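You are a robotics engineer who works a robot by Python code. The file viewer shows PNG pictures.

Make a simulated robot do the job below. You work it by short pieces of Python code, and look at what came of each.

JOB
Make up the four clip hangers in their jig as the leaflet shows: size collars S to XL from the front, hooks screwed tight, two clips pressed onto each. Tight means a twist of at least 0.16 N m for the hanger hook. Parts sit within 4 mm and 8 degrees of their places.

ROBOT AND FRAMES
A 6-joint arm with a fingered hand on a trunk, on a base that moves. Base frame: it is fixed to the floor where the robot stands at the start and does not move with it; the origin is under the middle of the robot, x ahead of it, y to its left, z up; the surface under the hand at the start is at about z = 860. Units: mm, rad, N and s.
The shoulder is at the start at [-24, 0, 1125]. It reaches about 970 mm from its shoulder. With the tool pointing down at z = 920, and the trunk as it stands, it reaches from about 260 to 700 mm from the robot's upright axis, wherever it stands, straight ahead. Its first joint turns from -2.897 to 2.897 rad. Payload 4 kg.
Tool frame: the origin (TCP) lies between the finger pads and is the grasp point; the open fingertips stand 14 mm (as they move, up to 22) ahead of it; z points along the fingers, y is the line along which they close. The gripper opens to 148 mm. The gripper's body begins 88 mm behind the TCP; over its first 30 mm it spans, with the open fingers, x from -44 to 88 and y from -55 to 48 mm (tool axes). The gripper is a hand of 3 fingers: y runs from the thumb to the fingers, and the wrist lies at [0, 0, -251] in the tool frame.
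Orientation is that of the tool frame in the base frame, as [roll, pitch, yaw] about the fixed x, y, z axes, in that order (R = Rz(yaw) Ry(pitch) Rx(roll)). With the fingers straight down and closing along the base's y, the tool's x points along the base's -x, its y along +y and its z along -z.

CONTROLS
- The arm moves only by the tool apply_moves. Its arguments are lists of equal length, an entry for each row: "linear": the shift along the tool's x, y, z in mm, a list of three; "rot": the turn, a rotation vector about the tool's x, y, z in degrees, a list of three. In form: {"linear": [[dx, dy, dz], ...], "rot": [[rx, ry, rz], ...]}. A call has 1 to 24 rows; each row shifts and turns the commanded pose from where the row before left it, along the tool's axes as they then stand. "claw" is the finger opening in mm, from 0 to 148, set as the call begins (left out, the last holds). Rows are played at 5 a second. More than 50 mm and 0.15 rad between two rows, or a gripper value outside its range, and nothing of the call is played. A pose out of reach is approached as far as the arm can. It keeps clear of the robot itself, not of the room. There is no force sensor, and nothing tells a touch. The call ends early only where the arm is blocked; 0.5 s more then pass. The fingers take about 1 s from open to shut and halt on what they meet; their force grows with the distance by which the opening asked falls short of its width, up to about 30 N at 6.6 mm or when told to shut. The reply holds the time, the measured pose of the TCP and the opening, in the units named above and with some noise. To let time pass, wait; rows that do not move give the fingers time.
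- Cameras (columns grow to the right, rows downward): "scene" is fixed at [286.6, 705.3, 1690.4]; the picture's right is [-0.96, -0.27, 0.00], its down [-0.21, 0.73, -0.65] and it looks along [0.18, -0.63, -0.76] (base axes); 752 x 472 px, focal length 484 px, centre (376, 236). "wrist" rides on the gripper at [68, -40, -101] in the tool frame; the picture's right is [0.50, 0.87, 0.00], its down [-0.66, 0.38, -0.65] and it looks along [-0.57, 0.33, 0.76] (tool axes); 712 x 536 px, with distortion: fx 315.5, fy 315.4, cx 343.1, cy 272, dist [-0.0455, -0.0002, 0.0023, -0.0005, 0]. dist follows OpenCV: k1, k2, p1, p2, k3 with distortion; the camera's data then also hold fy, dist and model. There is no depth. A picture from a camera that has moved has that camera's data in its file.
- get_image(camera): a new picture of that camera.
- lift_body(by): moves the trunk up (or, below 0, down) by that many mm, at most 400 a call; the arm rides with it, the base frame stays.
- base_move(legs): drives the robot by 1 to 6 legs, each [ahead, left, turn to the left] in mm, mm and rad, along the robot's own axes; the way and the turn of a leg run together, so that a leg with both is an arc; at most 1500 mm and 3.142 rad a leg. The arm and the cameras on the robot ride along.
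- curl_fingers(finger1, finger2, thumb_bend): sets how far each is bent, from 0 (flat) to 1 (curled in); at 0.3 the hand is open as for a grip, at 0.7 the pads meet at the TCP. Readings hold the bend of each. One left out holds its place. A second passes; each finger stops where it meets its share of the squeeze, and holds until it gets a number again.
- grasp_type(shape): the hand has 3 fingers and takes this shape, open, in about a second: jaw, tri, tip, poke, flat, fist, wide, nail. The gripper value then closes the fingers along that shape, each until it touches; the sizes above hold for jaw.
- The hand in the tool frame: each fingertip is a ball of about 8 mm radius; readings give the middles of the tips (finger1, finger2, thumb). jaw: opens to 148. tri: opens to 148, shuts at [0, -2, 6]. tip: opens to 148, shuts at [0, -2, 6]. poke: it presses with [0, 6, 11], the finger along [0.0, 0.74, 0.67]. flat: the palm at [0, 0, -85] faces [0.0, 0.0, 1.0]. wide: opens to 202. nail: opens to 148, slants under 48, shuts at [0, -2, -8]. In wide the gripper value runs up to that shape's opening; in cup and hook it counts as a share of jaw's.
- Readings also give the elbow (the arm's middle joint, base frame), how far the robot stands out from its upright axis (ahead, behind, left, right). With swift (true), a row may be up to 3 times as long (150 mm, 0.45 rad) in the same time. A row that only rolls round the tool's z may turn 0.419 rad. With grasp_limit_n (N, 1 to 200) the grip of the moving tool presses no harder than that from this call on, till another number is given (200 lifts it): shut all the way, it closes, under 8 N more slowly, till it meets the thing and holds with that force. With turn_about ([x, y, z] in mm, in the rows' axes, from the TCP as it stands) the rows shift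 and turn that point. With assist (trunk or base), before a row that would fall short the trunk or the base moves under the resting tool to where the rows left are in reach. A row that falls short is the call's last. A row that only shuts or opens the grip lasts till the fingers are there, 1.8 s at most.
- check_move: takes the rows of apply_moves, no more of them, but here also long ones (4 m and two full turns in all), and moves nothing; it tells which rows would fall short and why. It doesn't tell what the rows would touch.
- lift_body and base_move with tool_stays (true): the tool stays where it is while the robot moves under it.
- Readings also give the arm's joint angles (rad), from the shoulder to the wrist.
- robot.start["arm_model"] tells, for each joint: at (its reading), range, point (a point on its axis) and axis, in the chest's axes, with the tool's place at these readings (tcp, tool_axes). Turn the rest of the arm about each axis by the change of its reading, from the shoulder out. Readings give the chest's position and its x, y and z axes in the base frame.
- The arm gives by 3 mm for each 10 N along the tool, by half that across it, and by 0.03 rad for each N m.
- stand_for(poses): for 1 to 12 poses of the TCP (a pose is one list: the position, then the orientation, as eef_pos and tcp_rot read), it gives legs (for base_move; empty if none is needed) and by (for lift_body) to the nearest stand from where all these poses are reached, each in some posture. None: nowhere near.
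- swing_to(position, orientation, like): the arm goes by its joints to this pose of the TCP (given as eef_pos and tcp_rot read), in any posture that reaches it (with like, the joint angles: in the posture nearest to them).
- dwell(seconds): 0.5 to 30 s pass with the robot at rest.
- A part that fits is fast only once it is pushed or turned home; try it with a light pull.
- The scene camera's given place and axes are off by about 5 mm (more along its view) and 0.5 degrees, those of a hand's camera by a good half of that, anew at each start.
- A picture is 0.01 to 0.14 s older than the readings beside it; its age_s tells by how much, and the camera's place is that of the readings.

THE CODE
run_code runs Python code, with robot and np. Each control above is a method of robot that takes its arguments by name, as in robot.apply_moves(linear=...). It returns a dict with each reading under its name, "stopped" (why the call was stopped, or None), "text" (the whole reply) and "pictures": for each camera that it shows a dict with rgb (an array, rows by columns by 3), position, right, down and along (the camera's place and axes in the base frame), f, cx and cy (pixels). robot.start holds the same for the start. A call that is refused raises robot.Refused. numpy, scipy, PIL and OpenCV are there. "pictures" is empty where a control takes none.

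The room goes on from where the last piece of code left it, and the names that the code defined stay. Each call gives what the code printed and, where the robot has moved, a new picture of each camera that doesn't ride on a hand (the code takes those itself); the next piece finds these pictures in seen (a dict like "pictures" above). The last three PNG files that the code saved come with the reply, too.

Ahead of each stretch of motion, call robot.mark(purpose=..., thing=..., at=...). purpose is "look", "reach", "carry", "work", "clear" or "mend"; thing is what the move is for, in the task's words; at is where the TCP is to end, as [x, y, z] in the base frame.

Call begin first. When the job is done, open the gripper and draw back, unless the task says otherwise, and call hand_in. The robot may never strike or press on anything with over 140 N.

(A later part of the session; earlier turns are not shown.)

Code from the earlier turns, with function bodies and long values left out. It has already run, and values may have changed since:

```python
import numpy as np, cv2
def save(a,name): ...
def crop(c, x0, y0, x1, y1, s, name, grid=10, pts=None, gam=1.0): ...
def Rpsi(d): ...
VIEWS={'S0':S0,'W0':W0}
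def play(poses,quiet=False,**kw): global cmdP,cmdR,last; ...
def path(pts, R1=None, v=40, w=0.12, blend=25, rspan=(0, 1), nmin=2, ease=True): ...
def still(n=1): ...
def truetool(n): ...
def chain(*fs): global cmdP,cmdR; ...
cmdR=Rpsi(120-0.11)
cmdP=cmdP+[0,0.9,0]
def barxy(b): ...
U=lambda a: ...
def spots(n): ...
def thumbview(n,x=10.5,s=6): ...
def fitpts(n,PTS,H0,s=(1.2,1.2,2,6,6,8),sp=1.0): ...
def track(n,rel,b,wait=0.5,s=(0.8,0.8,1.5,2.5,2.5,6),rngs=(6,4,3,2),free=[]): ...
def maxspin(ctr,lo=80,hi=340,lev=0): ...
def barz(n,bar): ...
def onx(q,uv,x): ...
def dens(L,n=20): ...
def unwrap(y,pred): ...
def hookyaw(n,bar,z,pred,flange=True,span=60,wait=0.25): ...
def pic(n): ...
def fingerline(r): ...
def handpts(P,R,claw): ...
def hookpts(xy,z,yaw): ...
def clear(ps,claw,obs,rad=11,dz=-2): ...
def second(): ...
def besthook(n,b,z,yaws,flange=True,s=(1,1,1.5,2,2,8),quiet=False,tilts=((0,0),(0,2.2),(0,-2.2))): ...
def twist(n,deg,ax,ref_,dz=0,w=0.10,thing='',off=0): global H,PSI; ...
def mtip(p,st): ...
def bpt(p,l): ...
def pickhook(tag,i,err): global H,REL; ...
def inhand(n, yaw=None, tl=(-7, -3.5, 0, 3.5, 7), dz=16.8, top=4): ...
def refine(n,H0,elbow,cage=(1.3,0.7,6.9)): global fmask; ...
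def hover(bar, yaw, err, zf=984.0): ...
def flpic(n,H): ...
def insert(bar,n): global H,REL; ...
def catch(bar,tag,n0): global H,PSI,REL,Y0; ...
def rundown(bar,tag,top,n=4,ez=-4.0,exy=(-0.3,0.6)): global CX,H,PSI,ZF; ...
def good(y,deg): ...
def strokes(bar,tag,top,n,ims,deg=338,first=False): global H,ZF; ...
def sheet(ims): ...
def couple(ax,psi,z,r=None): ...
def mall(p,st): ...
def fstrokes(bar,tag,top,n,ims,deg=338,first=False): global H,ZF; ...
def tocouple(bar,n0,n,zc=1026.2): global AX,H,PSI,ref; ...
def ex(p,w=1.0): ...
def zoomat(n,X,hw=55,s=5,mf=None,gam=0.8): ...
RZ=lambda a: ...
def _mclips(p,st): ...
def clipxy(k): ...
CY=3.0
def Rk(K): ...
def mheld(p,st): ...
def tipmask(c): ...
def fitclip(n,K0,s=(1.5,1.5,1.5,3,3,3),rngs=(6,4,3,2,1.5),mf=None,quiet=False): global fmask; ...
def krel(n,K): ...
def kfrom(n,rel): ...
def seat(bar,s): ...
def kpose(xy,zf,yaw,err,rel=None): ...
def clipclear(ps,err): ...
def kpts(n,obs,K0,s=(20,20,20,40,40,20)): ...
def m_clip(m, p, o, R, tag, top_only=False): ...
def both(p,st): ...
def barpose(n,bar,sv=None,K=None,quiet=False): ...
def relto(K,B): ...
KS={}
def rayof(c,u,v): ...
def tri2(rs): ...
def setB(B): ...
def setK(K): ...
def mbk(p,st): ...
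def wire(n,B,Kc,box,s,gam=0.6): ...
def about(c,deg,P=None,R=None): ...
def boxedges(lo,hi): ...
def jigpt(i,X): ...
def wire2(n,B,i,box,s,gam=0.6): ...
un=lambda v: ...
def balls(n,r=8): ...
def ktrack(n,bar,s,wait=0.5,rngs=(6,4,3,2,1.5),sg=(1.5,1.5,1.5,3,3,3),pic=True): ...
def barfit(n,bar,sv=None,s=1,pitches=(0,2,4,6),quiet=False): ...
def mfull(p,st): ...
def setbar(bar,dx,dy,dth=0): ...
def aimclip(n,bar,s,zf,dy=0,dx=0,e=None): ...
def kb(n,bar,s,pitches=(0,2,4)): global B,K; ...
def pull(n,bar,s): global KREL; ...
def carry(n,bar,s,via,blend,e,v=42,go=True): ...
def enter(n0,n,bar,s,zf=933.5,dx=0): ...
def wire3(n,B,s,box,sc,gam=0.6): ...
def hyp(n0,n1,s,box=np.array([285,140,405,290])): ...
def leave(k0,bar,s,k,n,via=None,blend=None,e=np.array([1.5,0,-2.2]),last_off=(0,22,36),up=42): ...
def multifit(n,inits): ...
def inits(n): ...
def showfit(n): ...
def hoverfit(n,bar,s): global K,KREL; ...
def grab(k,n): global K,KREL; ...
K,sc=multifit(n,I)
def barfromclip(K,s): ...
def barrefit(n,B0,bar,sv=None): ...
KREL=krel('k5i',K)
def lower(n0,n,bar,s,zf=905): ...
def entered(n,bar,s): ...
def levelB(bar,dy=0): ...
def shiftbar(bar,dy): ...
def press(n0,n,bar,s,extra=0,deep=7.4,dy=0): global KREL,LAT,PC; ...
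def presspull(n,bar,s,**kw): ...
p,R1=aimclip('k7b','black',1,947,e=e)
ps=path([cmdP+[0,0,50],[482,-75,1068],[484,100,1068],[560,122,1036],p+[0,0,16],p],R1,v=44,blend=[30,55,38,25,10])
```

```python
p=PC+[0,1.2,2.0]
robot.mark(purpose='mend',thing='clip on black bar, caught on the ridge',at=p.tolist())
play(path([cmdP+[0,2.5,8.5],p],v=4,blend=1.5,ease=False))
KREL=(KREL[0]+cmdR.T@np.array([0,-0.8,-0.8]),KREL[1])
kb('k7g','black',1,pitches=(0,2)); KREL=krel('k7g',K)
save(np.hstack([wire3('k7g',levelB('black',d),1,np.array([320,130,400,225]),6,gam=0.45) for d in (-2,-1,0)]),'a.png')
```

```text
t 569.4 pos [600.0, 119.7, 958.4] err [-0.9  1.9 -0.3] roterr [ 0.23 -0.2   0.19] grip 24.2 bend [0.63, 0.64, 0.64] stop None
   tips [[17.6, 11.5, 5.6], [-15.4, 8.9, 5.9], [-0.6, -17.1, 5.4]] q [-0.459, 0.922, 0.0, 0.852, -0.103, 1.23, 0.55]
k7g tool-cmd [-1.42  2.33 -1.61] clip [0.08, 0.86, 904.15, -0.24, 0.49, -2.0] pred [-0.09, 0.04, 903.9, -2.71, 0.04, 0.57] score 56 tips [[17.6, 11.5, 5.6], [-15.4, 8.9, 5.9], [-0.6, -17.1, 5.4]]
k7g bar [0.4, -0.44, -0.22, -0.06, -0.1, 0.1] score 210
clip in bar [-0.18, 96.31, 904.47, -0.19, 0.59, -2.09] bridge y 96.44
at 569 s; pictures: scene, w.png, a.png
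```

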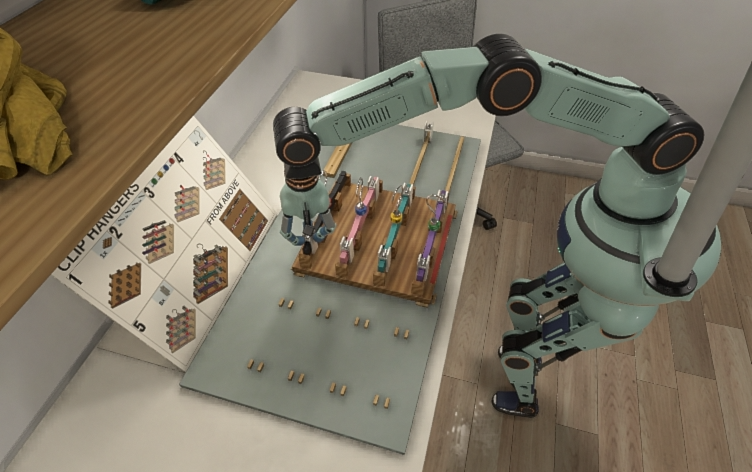

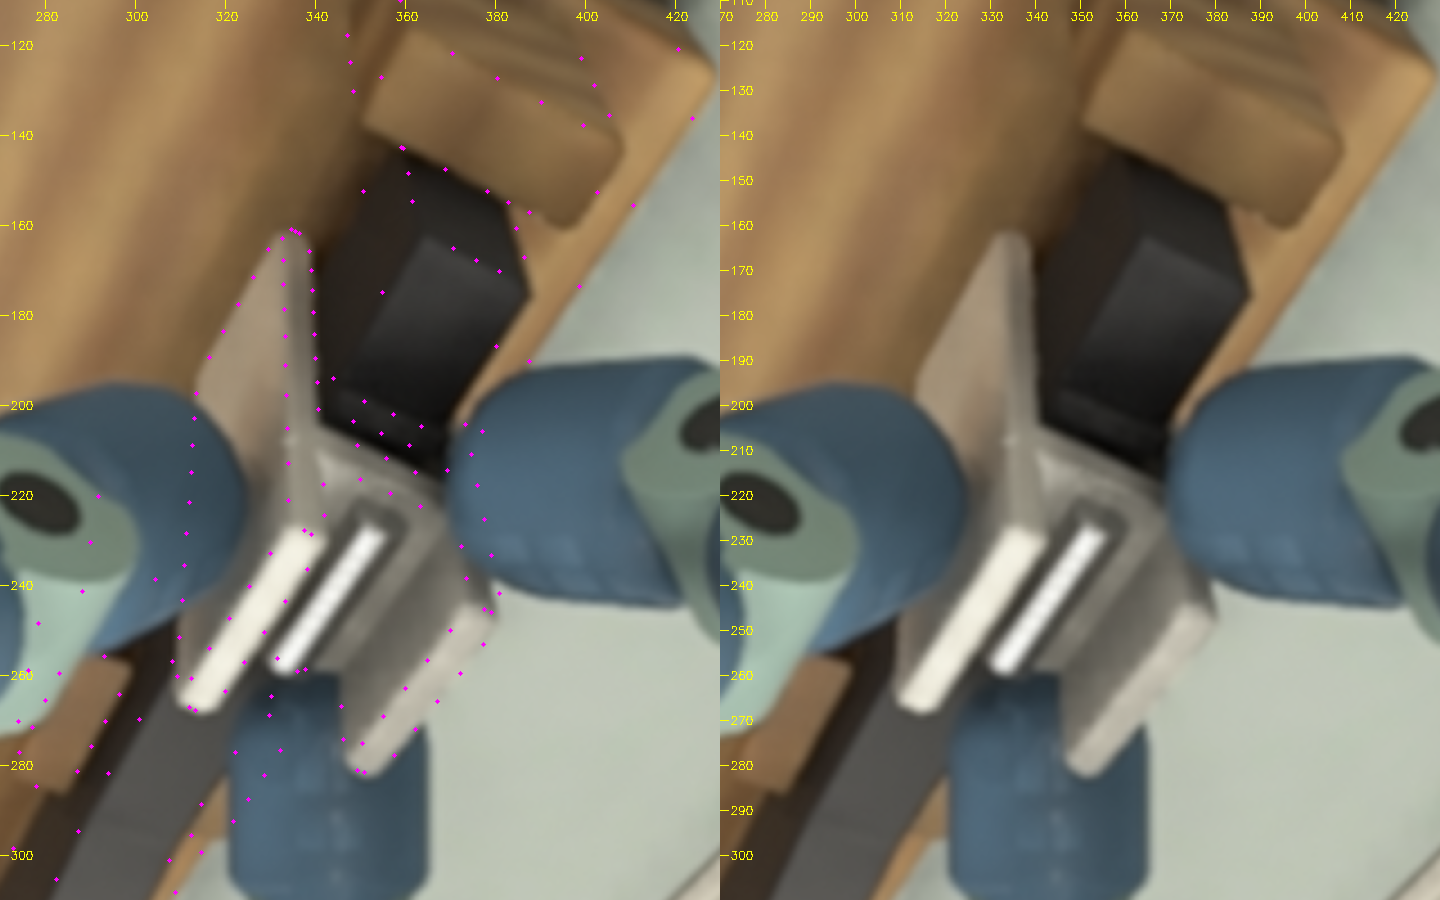

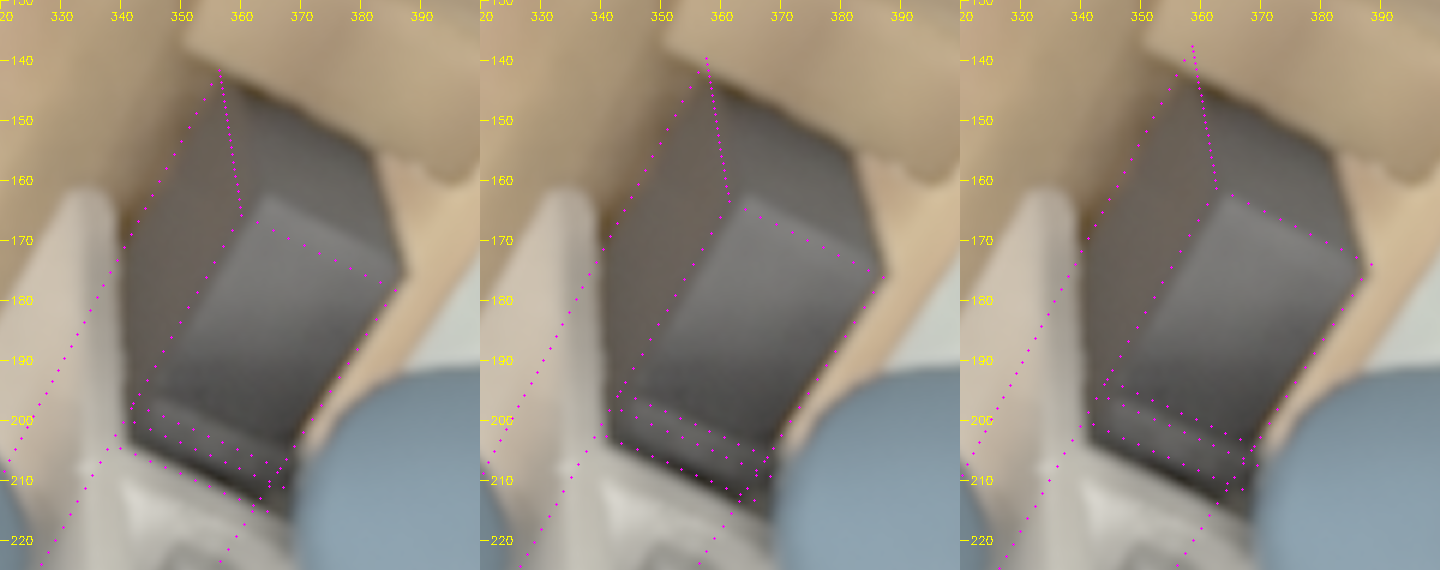

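```python
shiftbar('black',-0.3)
def settle(n0,n,bar,s,zf=900.7,dy=0):
    global KREL
    p,R1=aimclip(n0,bar,s,zf,dy=dy)
    robot.mark(purpose='carry',thing='clip onto %s bar, %s end'%(bar,'left' if s>0 else 'right'),at=p.tolist())
    play(path([np.r_[p[:2],cmdP[2]-1.0],p],R1,v=2.2,blend=0.5,rspan=(0,0.4),ease=False),quiet=True)
    kb(n,bar,s,pitches=(0,2)); KREL=krel(n,K)
    box=np.array([320,130,400,235]) if s>0 else np.array([295,170,385,285])
    save(np.hstack([wire3(n,levelB(bar,d),s,box,5.5,gam=0.45) for d in (-1,0,1)]),'a.png')
settle('k7g','k7h','black',1,dy=0.1)
```

```text
k7h tool-cmd [-1.56  2.34 -0.92] clip [-0.57, -0.35, 901.19, -0.28, 0.46, -0.81] pred [-0.24, -0.15, 901.39, -0.28, 0.11, 0.15] score 56 tips [[17.6, 9.6, 4.5], [-15.6, 9.0, 4.5], [-0.6, -17.1, 5.4]]
k7h bar [0.52, 0.0, -0.19, -0.2, -0.17, 0.47] score 210
clip in bar [-0.34, 94.69, 901.72, -0.08, 0.64, -1.28] bridge y 94.74
at 570 s; pictures: scene, w.png, a.png
```

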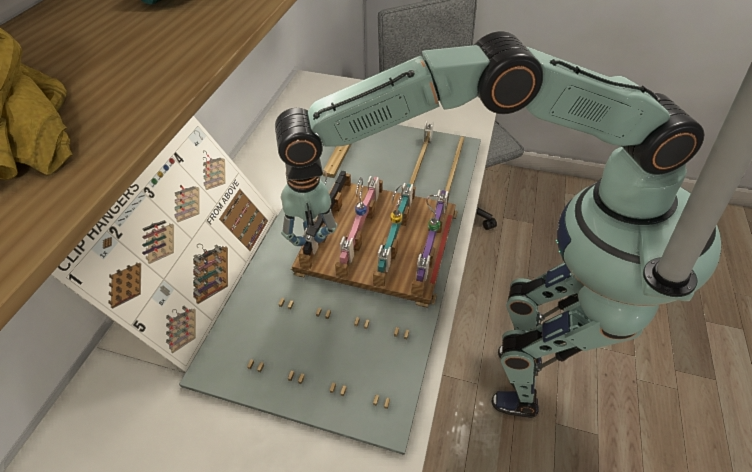

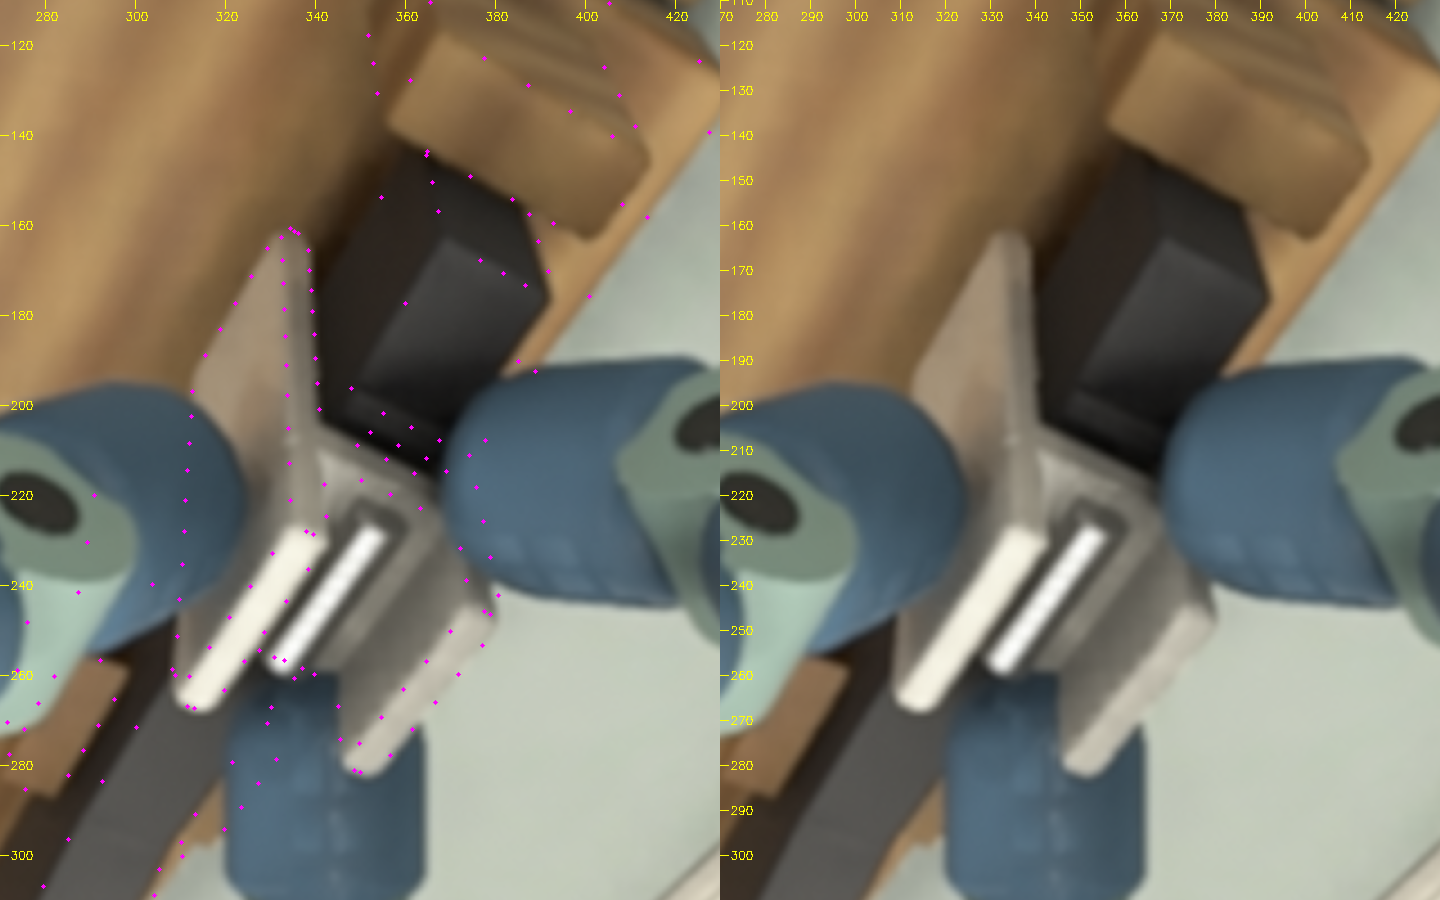

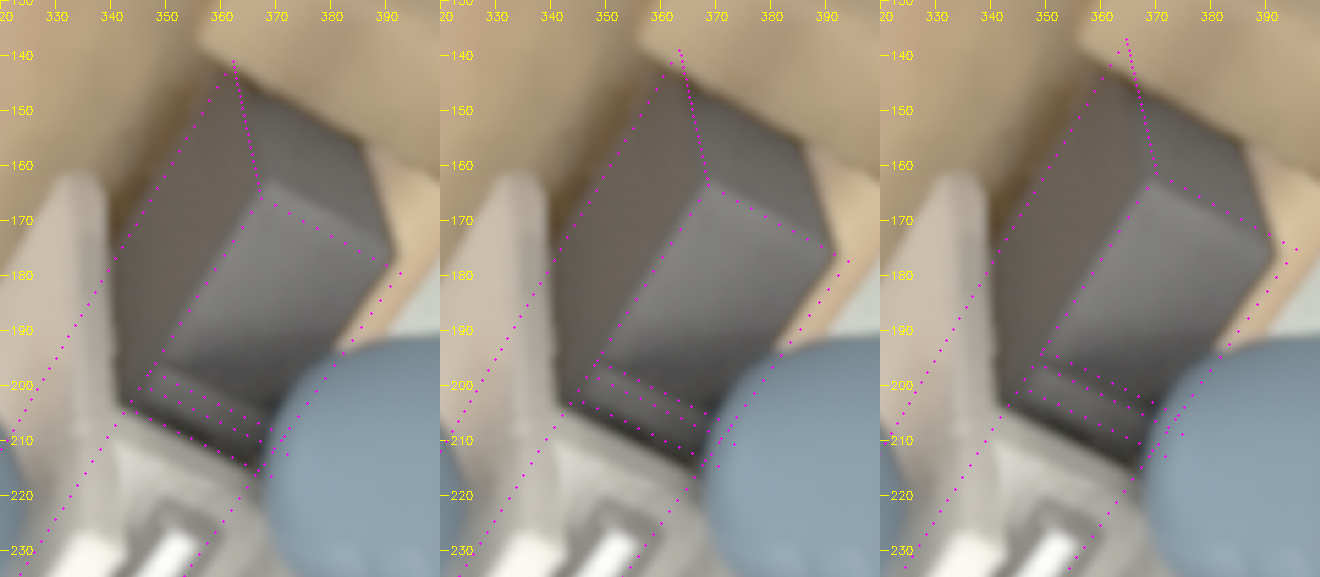

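```python
def press2(n0,n,n2,bar,s,lat,sink,deep=6.6):
    global KREL
    p=cmdP+[0,0,-sink]; d=np.r_[-s*U(90+seat(bar,s)[1]),0]; e0=truetool(n0)[0]-cmdP; tgt=p+d*lat+[0,0,-deep]
    ps=chain(lambda:path([p],v=3,nmin=1,ease=False),lambda:path([p+d*(lat-0.6)+[0,0,-0.3],p+d*lat+[0,0,-2.4],tgt],v=2.2,blend=0.7,ease=False))
    robot.mark(purpose='work',thing='clip onto %s bar, %s end'%(bar,'left' if s>0 else 'right'),at=tgt.tolist())
    play(ps); KREL=(KREL[0]+cmdR.T@(-d*1.2+[0,0,1]),KREL[1]); kb(n,bar,s); KREL=krel(n,K)
    give=truetool(n)[0]-cmdP-e0; print('give',give.round(2))
    if abs(K[3])<2 and 899<K[2]<900.6 and give[2]>3.0:
        pull(n2,bar,s); hyp(n,n2,s)
press2('k7h','k7i','k7j','black',1,5.2,0.7)
```

```text
t 572.0 pos [598.8, 114.5, 955.1] err [-1.5  3.2  7.1] roterr [ 0.08 -0.34  0.38] grip 24.5 bend [0.63, 0.66, 0.64] stop None
   tips [[19.4, 9.8, 4.4], [-13.4, 9.1, 4.1], [-0.6, -17.1, 5.4]] q [-0.454, 0.906, 0.0, 0.899, -0.106, 1.187, 0.51]
k7i tool-cmd [-1.43  4.2   4.92] clip [-0.17, -2.73, 900.48, -1.28, -0.2, 0.7] pred [-0.12, -2.4, 900.73, -0.18, 0.07, -0.78] score 53 tips [[19.4, 9.8, 4.4], [-13.4, 9.1, 4.1], [-0.6, -17.1, 5.4]]
k7i bar [0.42, -1.31, -0.22, -0.19, -0.04, 0.56] score 204
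clip in bar [0.33, 93.61, 901.01, -1.1, -0.15, 0.14] bridge y 94.34
give [0.13 1.86 5.84]
k7j tool-cmd [-2.03  2.6  -2.16] clip [-0.9, -0.5, 901.6, 0.91, 0.87, -0.84] pred [-1.15, -1.6, 901.6, -1.36, 0.25, 0.68] score 59 tips [[18.0, 10.0, 4.7], [-16.3, 9.5, 5.7], [-0.6, -17.1, 5.4]]
k7j bar [0.33, -1.24, -0.18, -0.03, 0.02, 0.59] score 200
clip in bar [-0.24, 95.75, 901.84, 0.94, 0.85, -1.44] bridge y 95.12
if fast, bar [-3.08  1.84 -2.46  2.19  1.07 -1.54]
at 573 s; pictures: scene, w.png, b.png
```

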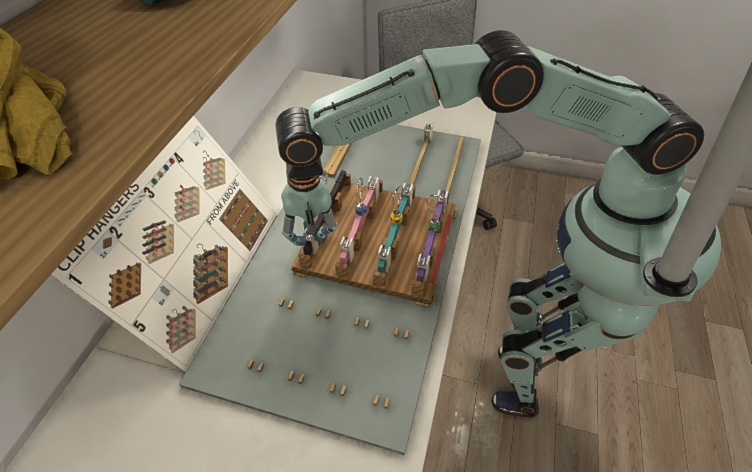

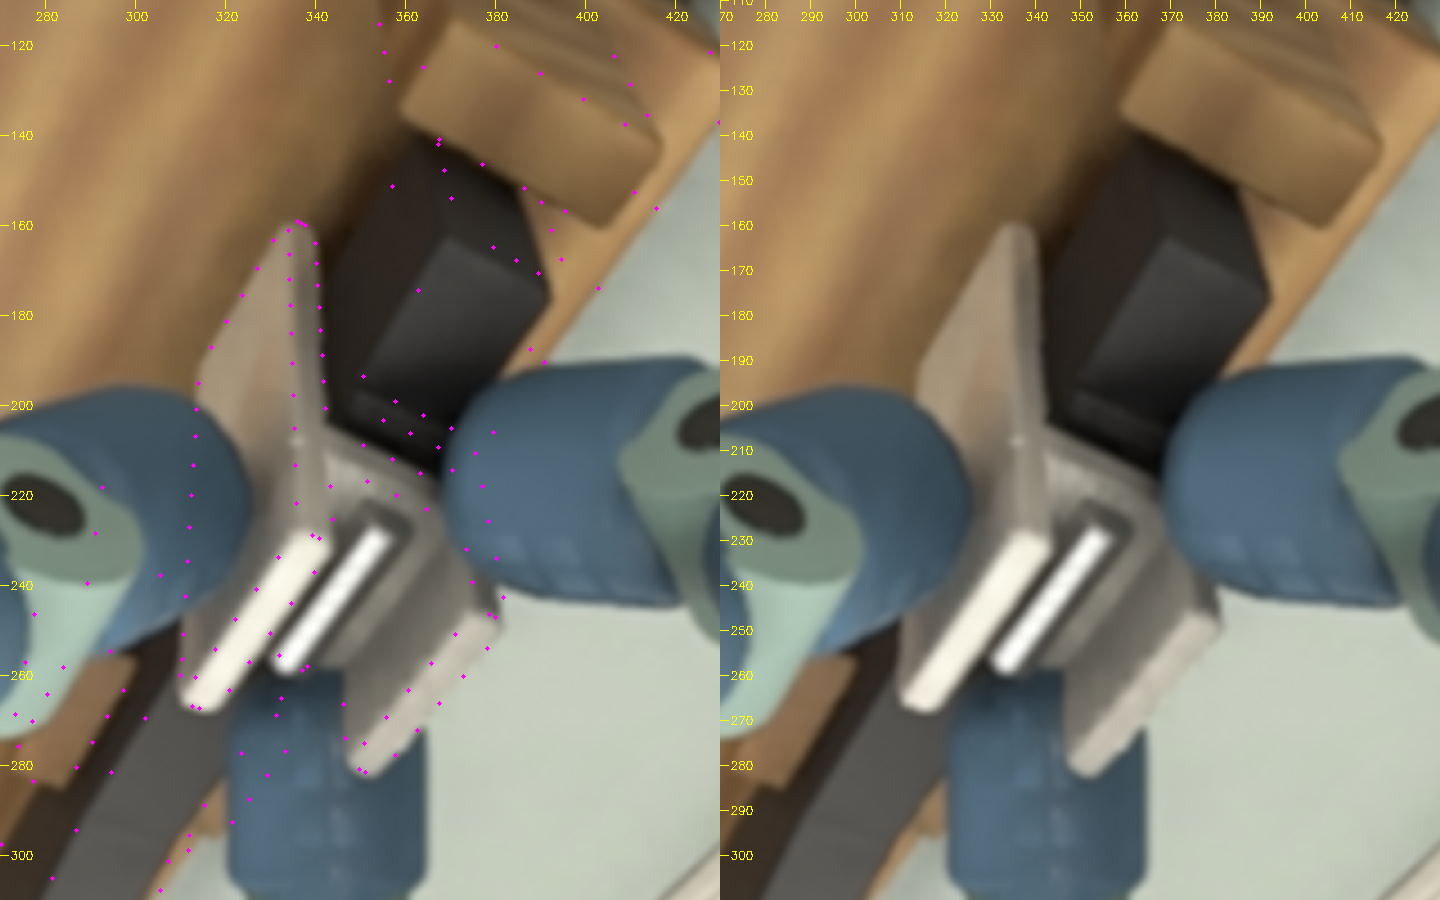

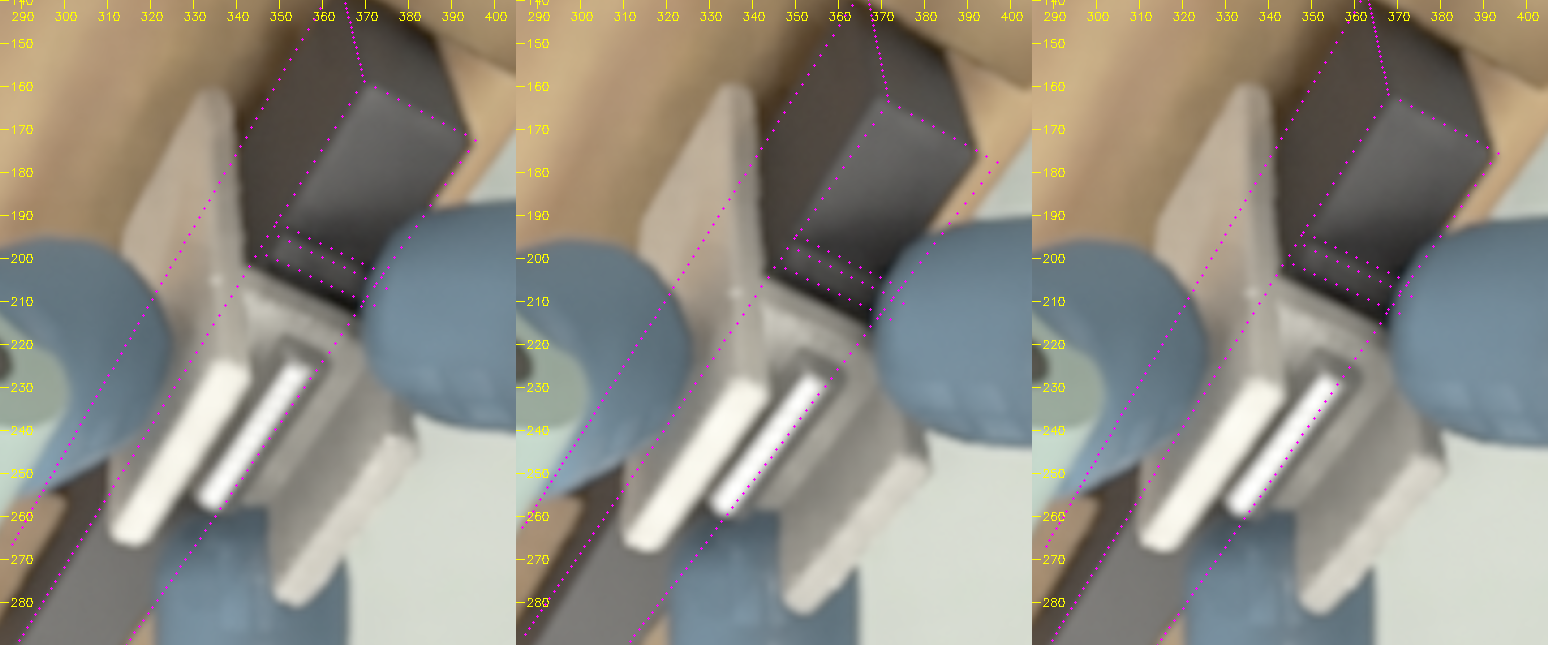

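```python
def fingergap(n,s,Kc=None):
    Kc=KS[n][0] if Kc is None else Kc; T,R=truetool(n); tp=VIEWS[n]['tips']; out=[]
    for t,a in zip(tp,(30,150,270)):
        c=T+R@(t+np.r_[3.07*U(a),2.2]); out.append(((c-Kc[:3])@Rk(Kc)))
    return np.array(out)
for n,s in [('k1u',1),('k2e',-1),('k3e',1),('k4e',-1),('k5i',1),('k6e',-1),('k7e',1),('k7h',1),('k7i',1),('k7j',1)]:
    F=fingergap(n,s); g=[]
    for f in F[:2]:
        d=np.maximum(0,[abs(f[0])-5.8,abs(abs(f[1])-13.5)-1.1,f[2]-40.85]); g.append(np.linalg.norm(d)-9.8)
    print(n,F.round(1).tolist(),'gap to ridge if home',np.round(g,1),'clip',KS[n][0][2:].round(2))
save(np.hstack([crop(VIEWS[n],310,180,390,280,6,None,gam=0.45) for n in ['k7e','k7i','k7j']]),'a.png')
save(np.hstack([crop(VIEWS[n],310,180,390,280,6,None,gam=0.45) for n in ['k1u','k3e','k5i']]),'b.png')
```

```text
k1u [[11.9, 19.0, 47.2], [12.0, -19.5, 46.7], [-18.9, -0.1, 46.6]] gap to ridge if home [0.1 0. ] clip [ 8.9992e+02  1.6000e-01  1.6200e+00 -1.4000e-01]
k2e [[11.0, 19.8, 45.8], [15.0, -17.8, 47.1], [-19.5, 1.9, 45.8]] gap to ridge if home [-0.9  1.7] clip [ 8.9982e+02  9.6000e-01  9.1000e-01 -6.1000e-01]
k3e [[11.8, 17.8, 44.7], [14.2, -17.7, 46.1], [-20.6, -2.4, 44.5]] gap to ridge if home [-2.   0.6] clip [ 8.9956e+02  2.7000e-01  6.7000e-01 -5.0000e-01]
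k4e [[11.5, 20.7, 45.1], [12.8, -18.6, 46.9], [-19.0, 1.8, 45.4]] gap to ridge if home [-0.5  0.3] clip [ 8.9957e+02  8.7000e-01  7.2000e-01 -6.0000e-01]
k5i [[10.9, 19.6, 49.2], [13.0, -19.7, 44.7], [-19.6, -2.3, 44.5]] gap to ridge if home [ 1.2 -0.2] clip [8.9964e+02 4.6000e-01 5.6000e-01 8.7000e-01]
k6e [[13.8, 18.7, 46.2], [12.3, -19.0, 45.5], [-18.8, 2.4, 44.7]] gap to ridge if home [ 0.7 -0.7] clip [ 8.9985e+02  1.6200e+00  6.7000e-01 -7.0000e-02]
k7e [[14.3, 17.6, 45.6], [10.1, -20.5, 45.7], [-19.4, -2.5, 44.0]] gap to ridge if home [ 0.4 -1. ] clip [ 9.0069e+02 -2.7500e+00 -2.5000e-01  1.4000e-01]
k7h [[11.5, 19.2, 46.7], [10.8, -19.3, 47.4], [-19.8, -1.6, 44.6]] gap to ridge if home [-0.4 -0.3] clip [ 9.0119e+02 -2.8000e-01  4.6000e-01 -1.2800e+00]
k7i [[12.5, 18.9, 46.3], [10.7, -19.1, 46.6], [-19.6, -2.8, 43.8]] gap to ridge if home [-0.1 -1. ] clip [ 9.0048e+02 -1.2800e+00 -2.0000e-01  2.3000e-01]
k7j [[11.4, 19.4, 46.2], [10.9, -20.2, 46.8], [-20.2, -1.9, 44.5]] gap to ridge if home [-0.7 -0.2] clip [ 9.016e+02  9.100e-01  8.700e-01 -1.310e+00]
at 573 s; pictures: a.png, b.png
```

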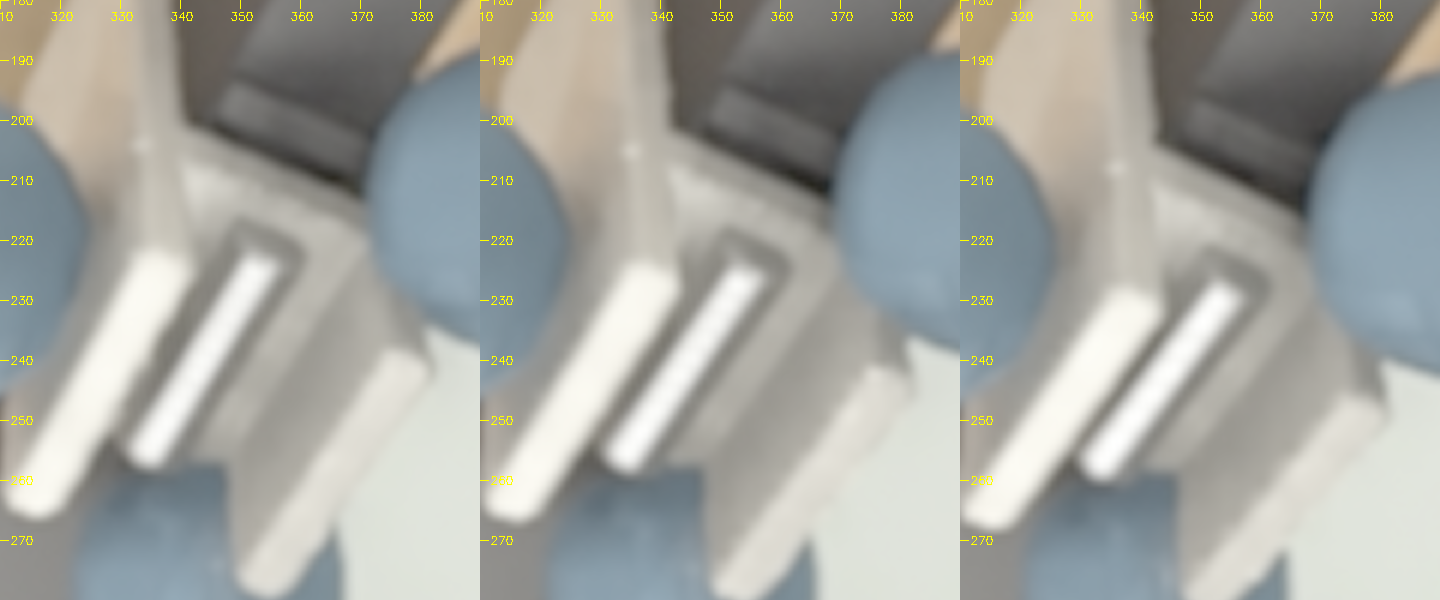

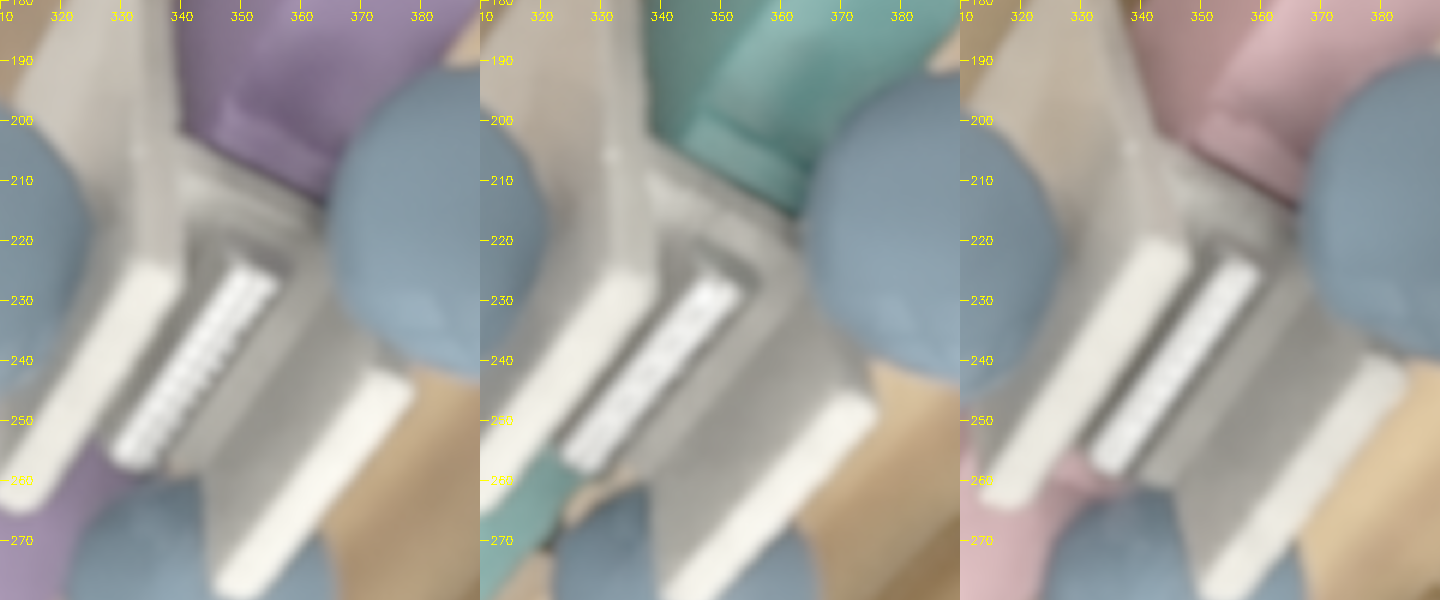

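```python
K=KS['k7j'][0]; shiftbar('black',-1.25); T,R=truetool('k7j'); e=T-cmdP; dR=R@cmdR.T; xy,yaw=seat('black',1)
print('bar-slot',(barxy('black')-jigpt(3,[[0,0,0]])[0,:2]).round(2),'clip-seat',(K[:2]+Rk(K)[:2,2]*38.3-xy).round(2))
p=np.r_[xy+[CY+0.2,0.2],901+57.6]-e; R1=dR.T@Rpsi(yaw)
robot.mark(purpose='mend',thing='clip on black bar: grip higher',at=p.tolist())
play(still(1)+path([p],R1,v=3,ease=False),claw=36,quiet=True)
play(still(1),claw=0,grasp_limit_n=7)
KREL=(cmdR.T@np.array([-3.2,0,-56.8]),cmdR.T@RZ(yaw))
hoverfit('k7k','black',1); print(KREL[0].round(2)); KS['k7k']=(K,levelB('black')); print(fingergap('k7k',1).round(1))
save(np.hstack([wire3('k7k',levelB('black',d),1,np.array([320,130,400,235]),5.5,gam=0.45) for d in (-1,0,1)]),'a.png')
```

```text
bar-slot [-0.16 -0.89] clip-seat [-0.34  0.13]
t 576.0 pos [602.0, 118.2, 959.5] err [-2.2  2.  -1.3] roterr [ 0.1  -0.44  0.41] grip 22.1 bend [0.65, 0.64, 0.65] stop None
   tips [[16.4, 8.1, 4.9], [-17.1, 9.4, 5.0], [-0.1, -17.2, 4.2]] q [-0.443, 0.941, 0.0, 0.808, -0.061, 1.267, 0.463]
k7k tool-cmd [-2.57  2.76 -1.99] bar-slot [ 0.39 -0.75] -0.35 clip [-1.81, 0.0, 901.96, -0.82, -1.01, 1.51] pred [-1.28, 0.17, 901.94, -0.03, -0.52, 0.8] score 26
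   refit [-0.06, 1.09, 902.54, 0.67, 0.59, 0.15] 46
[ 0.82 -1.98 56.21]
[[ 10.6  18.8  49.1]
 [ 12.1 -20.   49.5]
 [-19.2  -0.5  49.5]]
at 576 s; pictures: scene, w.png, a.png
```

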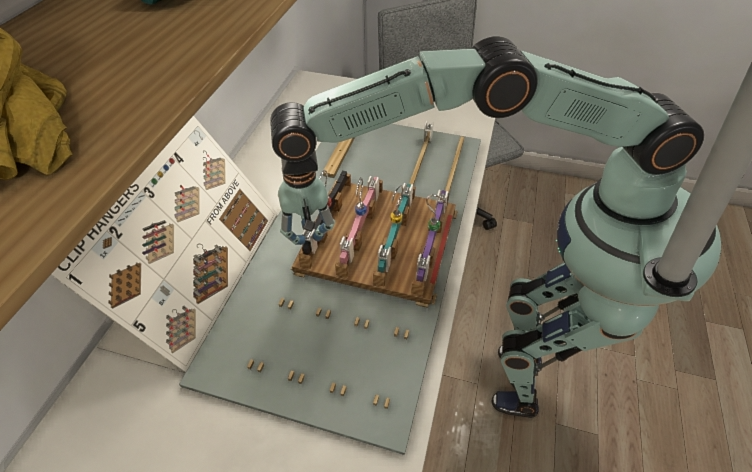

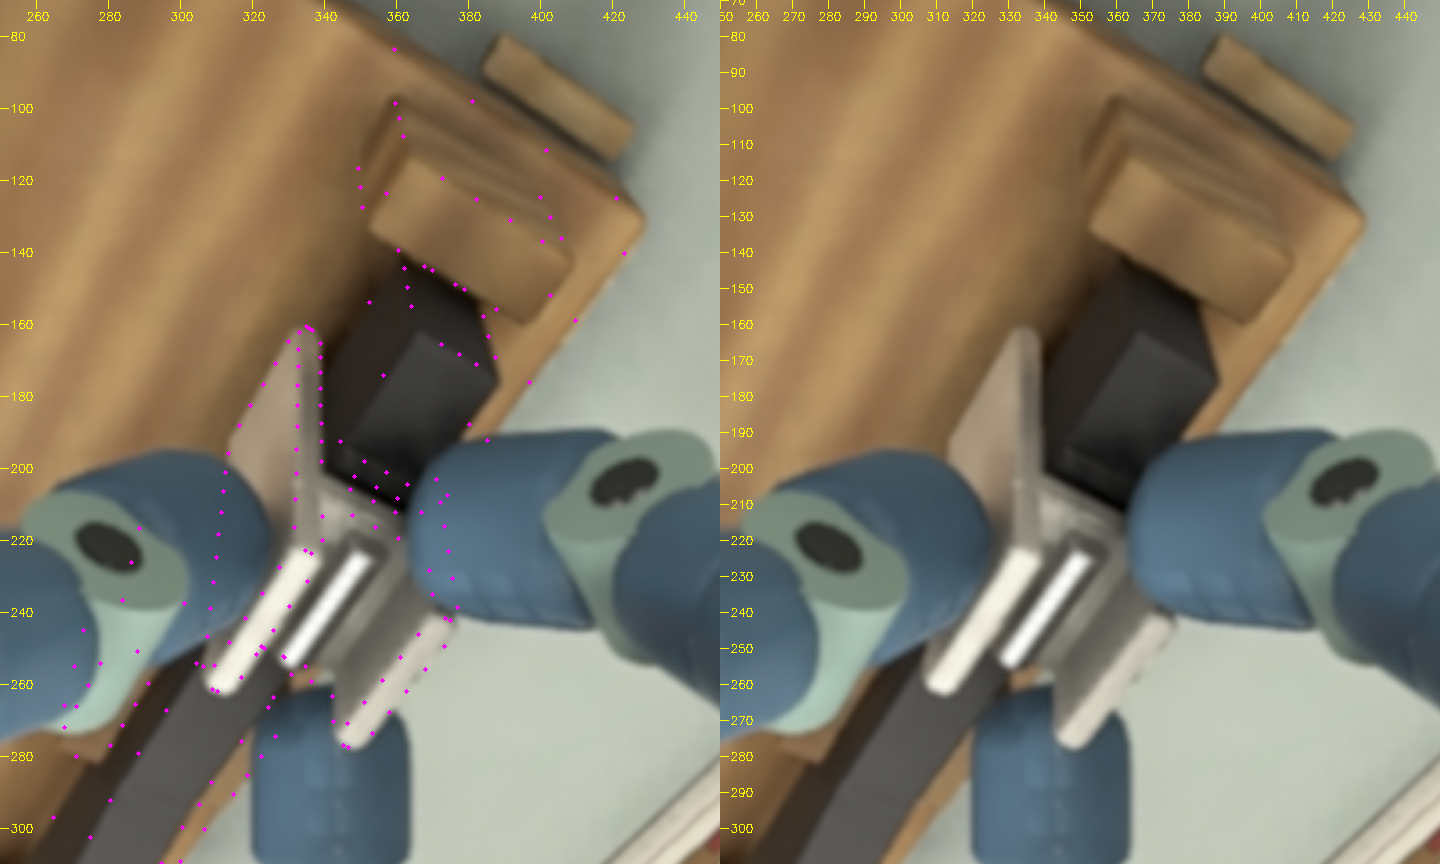

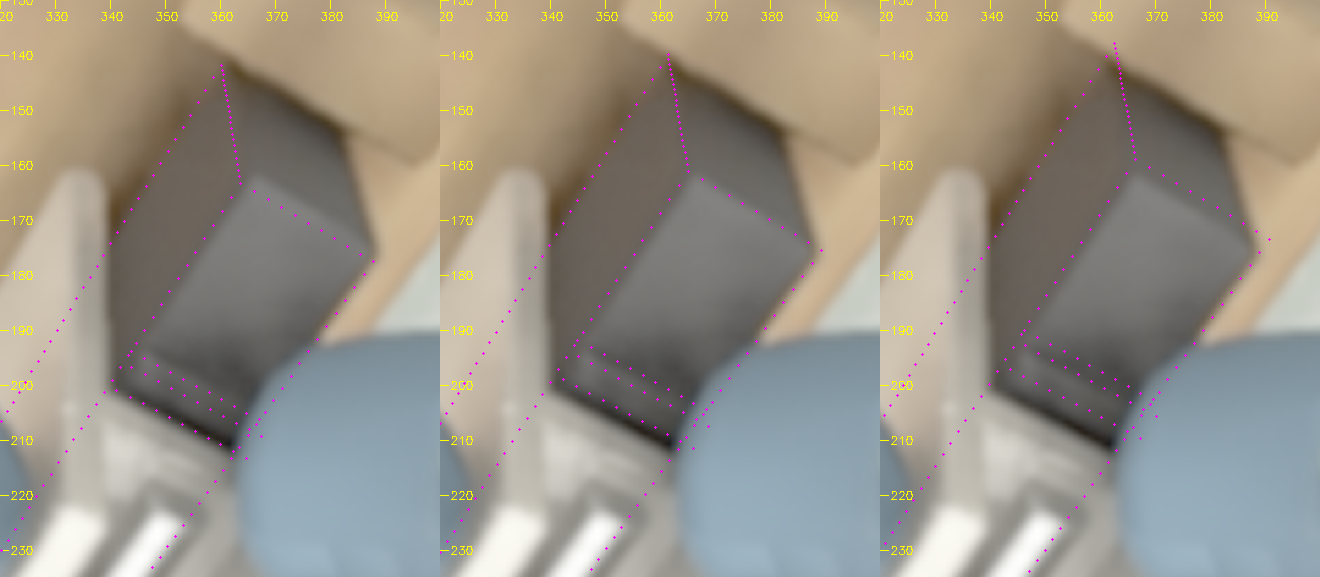

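```python
def pull(n,bar,s,up=None):
    global KREL
    d=np.r_[-s*U(90+seat(bar,s)[1]),0]; p0=cmdP.copy(); up=up or 9.0; tgt=p0-d*3.6+[0,0,up]
    robot.mark(purpose='work',thing='clip on %s bar, %s end: light pull'%(bar,'left' if s>0 else 'right'),at=tgt.tolist())
    play(path([p0-d*3.3+[0,0,up-4.5],tgt],v=3.5,blend=1,ease=False),quiet=True)
    KREL=(KREL[0]+cmdR.T@(d*0.8+[0,0,-0.8]),KREL[1]); kb(n,bar,s,pitches=(0,-1.2))
def press2(n0,n,n2,bar,s,lat,sink,deep=6.4,side=0):
    global KREL
    d=np.r_[-s*U(90+seat(bar,s)[1]),0]; p=cmdP+[0,0,-sink]+d*side; e0=truetool(n0)[0]-cmdP; tgt=p+d*lat+[0,0,-deep]
    ps=chain(lambda:path([p],v=3,nmin=1,ease=False),lambda:path([p+d*(lat-0.6)+[0,0,-0.3],p+d*lat+[0,0,-2.4],tgt],v=2.2,blend=0.7,ease=False))
    robot.mark(purpose='work',thing='clip onto %s bar, %s end'%(bar,'left' if s>0 else 'right'),at=tgt.tolist())
    play(ps); KREL=(KREL[0]+cmdR.T@(-d*1.2+[0,0,1]),KREL[1]); kb(n,bar,s); KREL=krel(n,K)
    e1=truetool(n)[0]-cmdP; give=e1-e0; print('give',give.round(2))
    save(crop(VIEWS[n],310,180,390,280,7,None,gam=0.45),'a.png')
    if abs(K[3])<2 and 899<K[2]<900.3 and give[2]>3.0:
        pull(n2,bar,s,up=e1[2]+2.3+4.3); hyp(n,n2,s)
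press2('k7k','k7l','k7m','black',1,3.9,2.2,side=0.4)
```

```text
t 577.7 pos [601.8, 116.3, 956.3] err [-2.4  4.4  4.1] roterr [ 0.39 -0.1   0.41] grip 23.2 bend [0.64, 0.65, 0.64] stop None
   tips [[17.1, 9.2, 5.2], [-15.4, 9.4, 5.1], [-0.1, -17.2, 4.2]] q [-0.438, 0.948, 0.0, 0.806, -0.052, 1.265, 0.456]
k7l tool-cmd [-2.71  5.58  2.43] clip [-0.74, 0.39, 899.39, 0.44, 1.58, 0.0] pred [-0.6, 1.07, 899.38, 0.93, 0.95, 0.13] score 51 tips [[17.1, 9.2, 5.2], [-15.4, 9.4, 5.1], [-0.1, -17.2, 4.2]]
k7l bar [0.27, -0.45, -0.41, -0.17, 0.0, 0.01] score 217
clip in bar [-1.0, 95.86, 900.08, 0.61, 1.57, -0.0] bridge y 95.45
give [-0.14  2.83  4.42]
k7m tool-cmd [-2.03  2.85 -2.22] clip [-2.29, 0.65, 902.5, 1.06, 4.96, 0.47] pred [-0.17, 0.2, 902.97, 0.18, 1.73, 0.04] score 53 tips [[17.6, 10.3, 6.2], [-16.8, 10.2, 5.2], [0.1, -16.0, 5.6]]
k7m bar [1.81, -1.02, 0.55, 0.76, -0.86, 0.28] score 177
clip in bar [-3.84, 96.45, 900.73, 0.3, 5.83, 0.12] bridge y 96.26
if fast, bar [-0.05  0.11  2.    0.61  3.38  0.45]
at 579 s; pictures: scene, a.png, w.png, b.png
```

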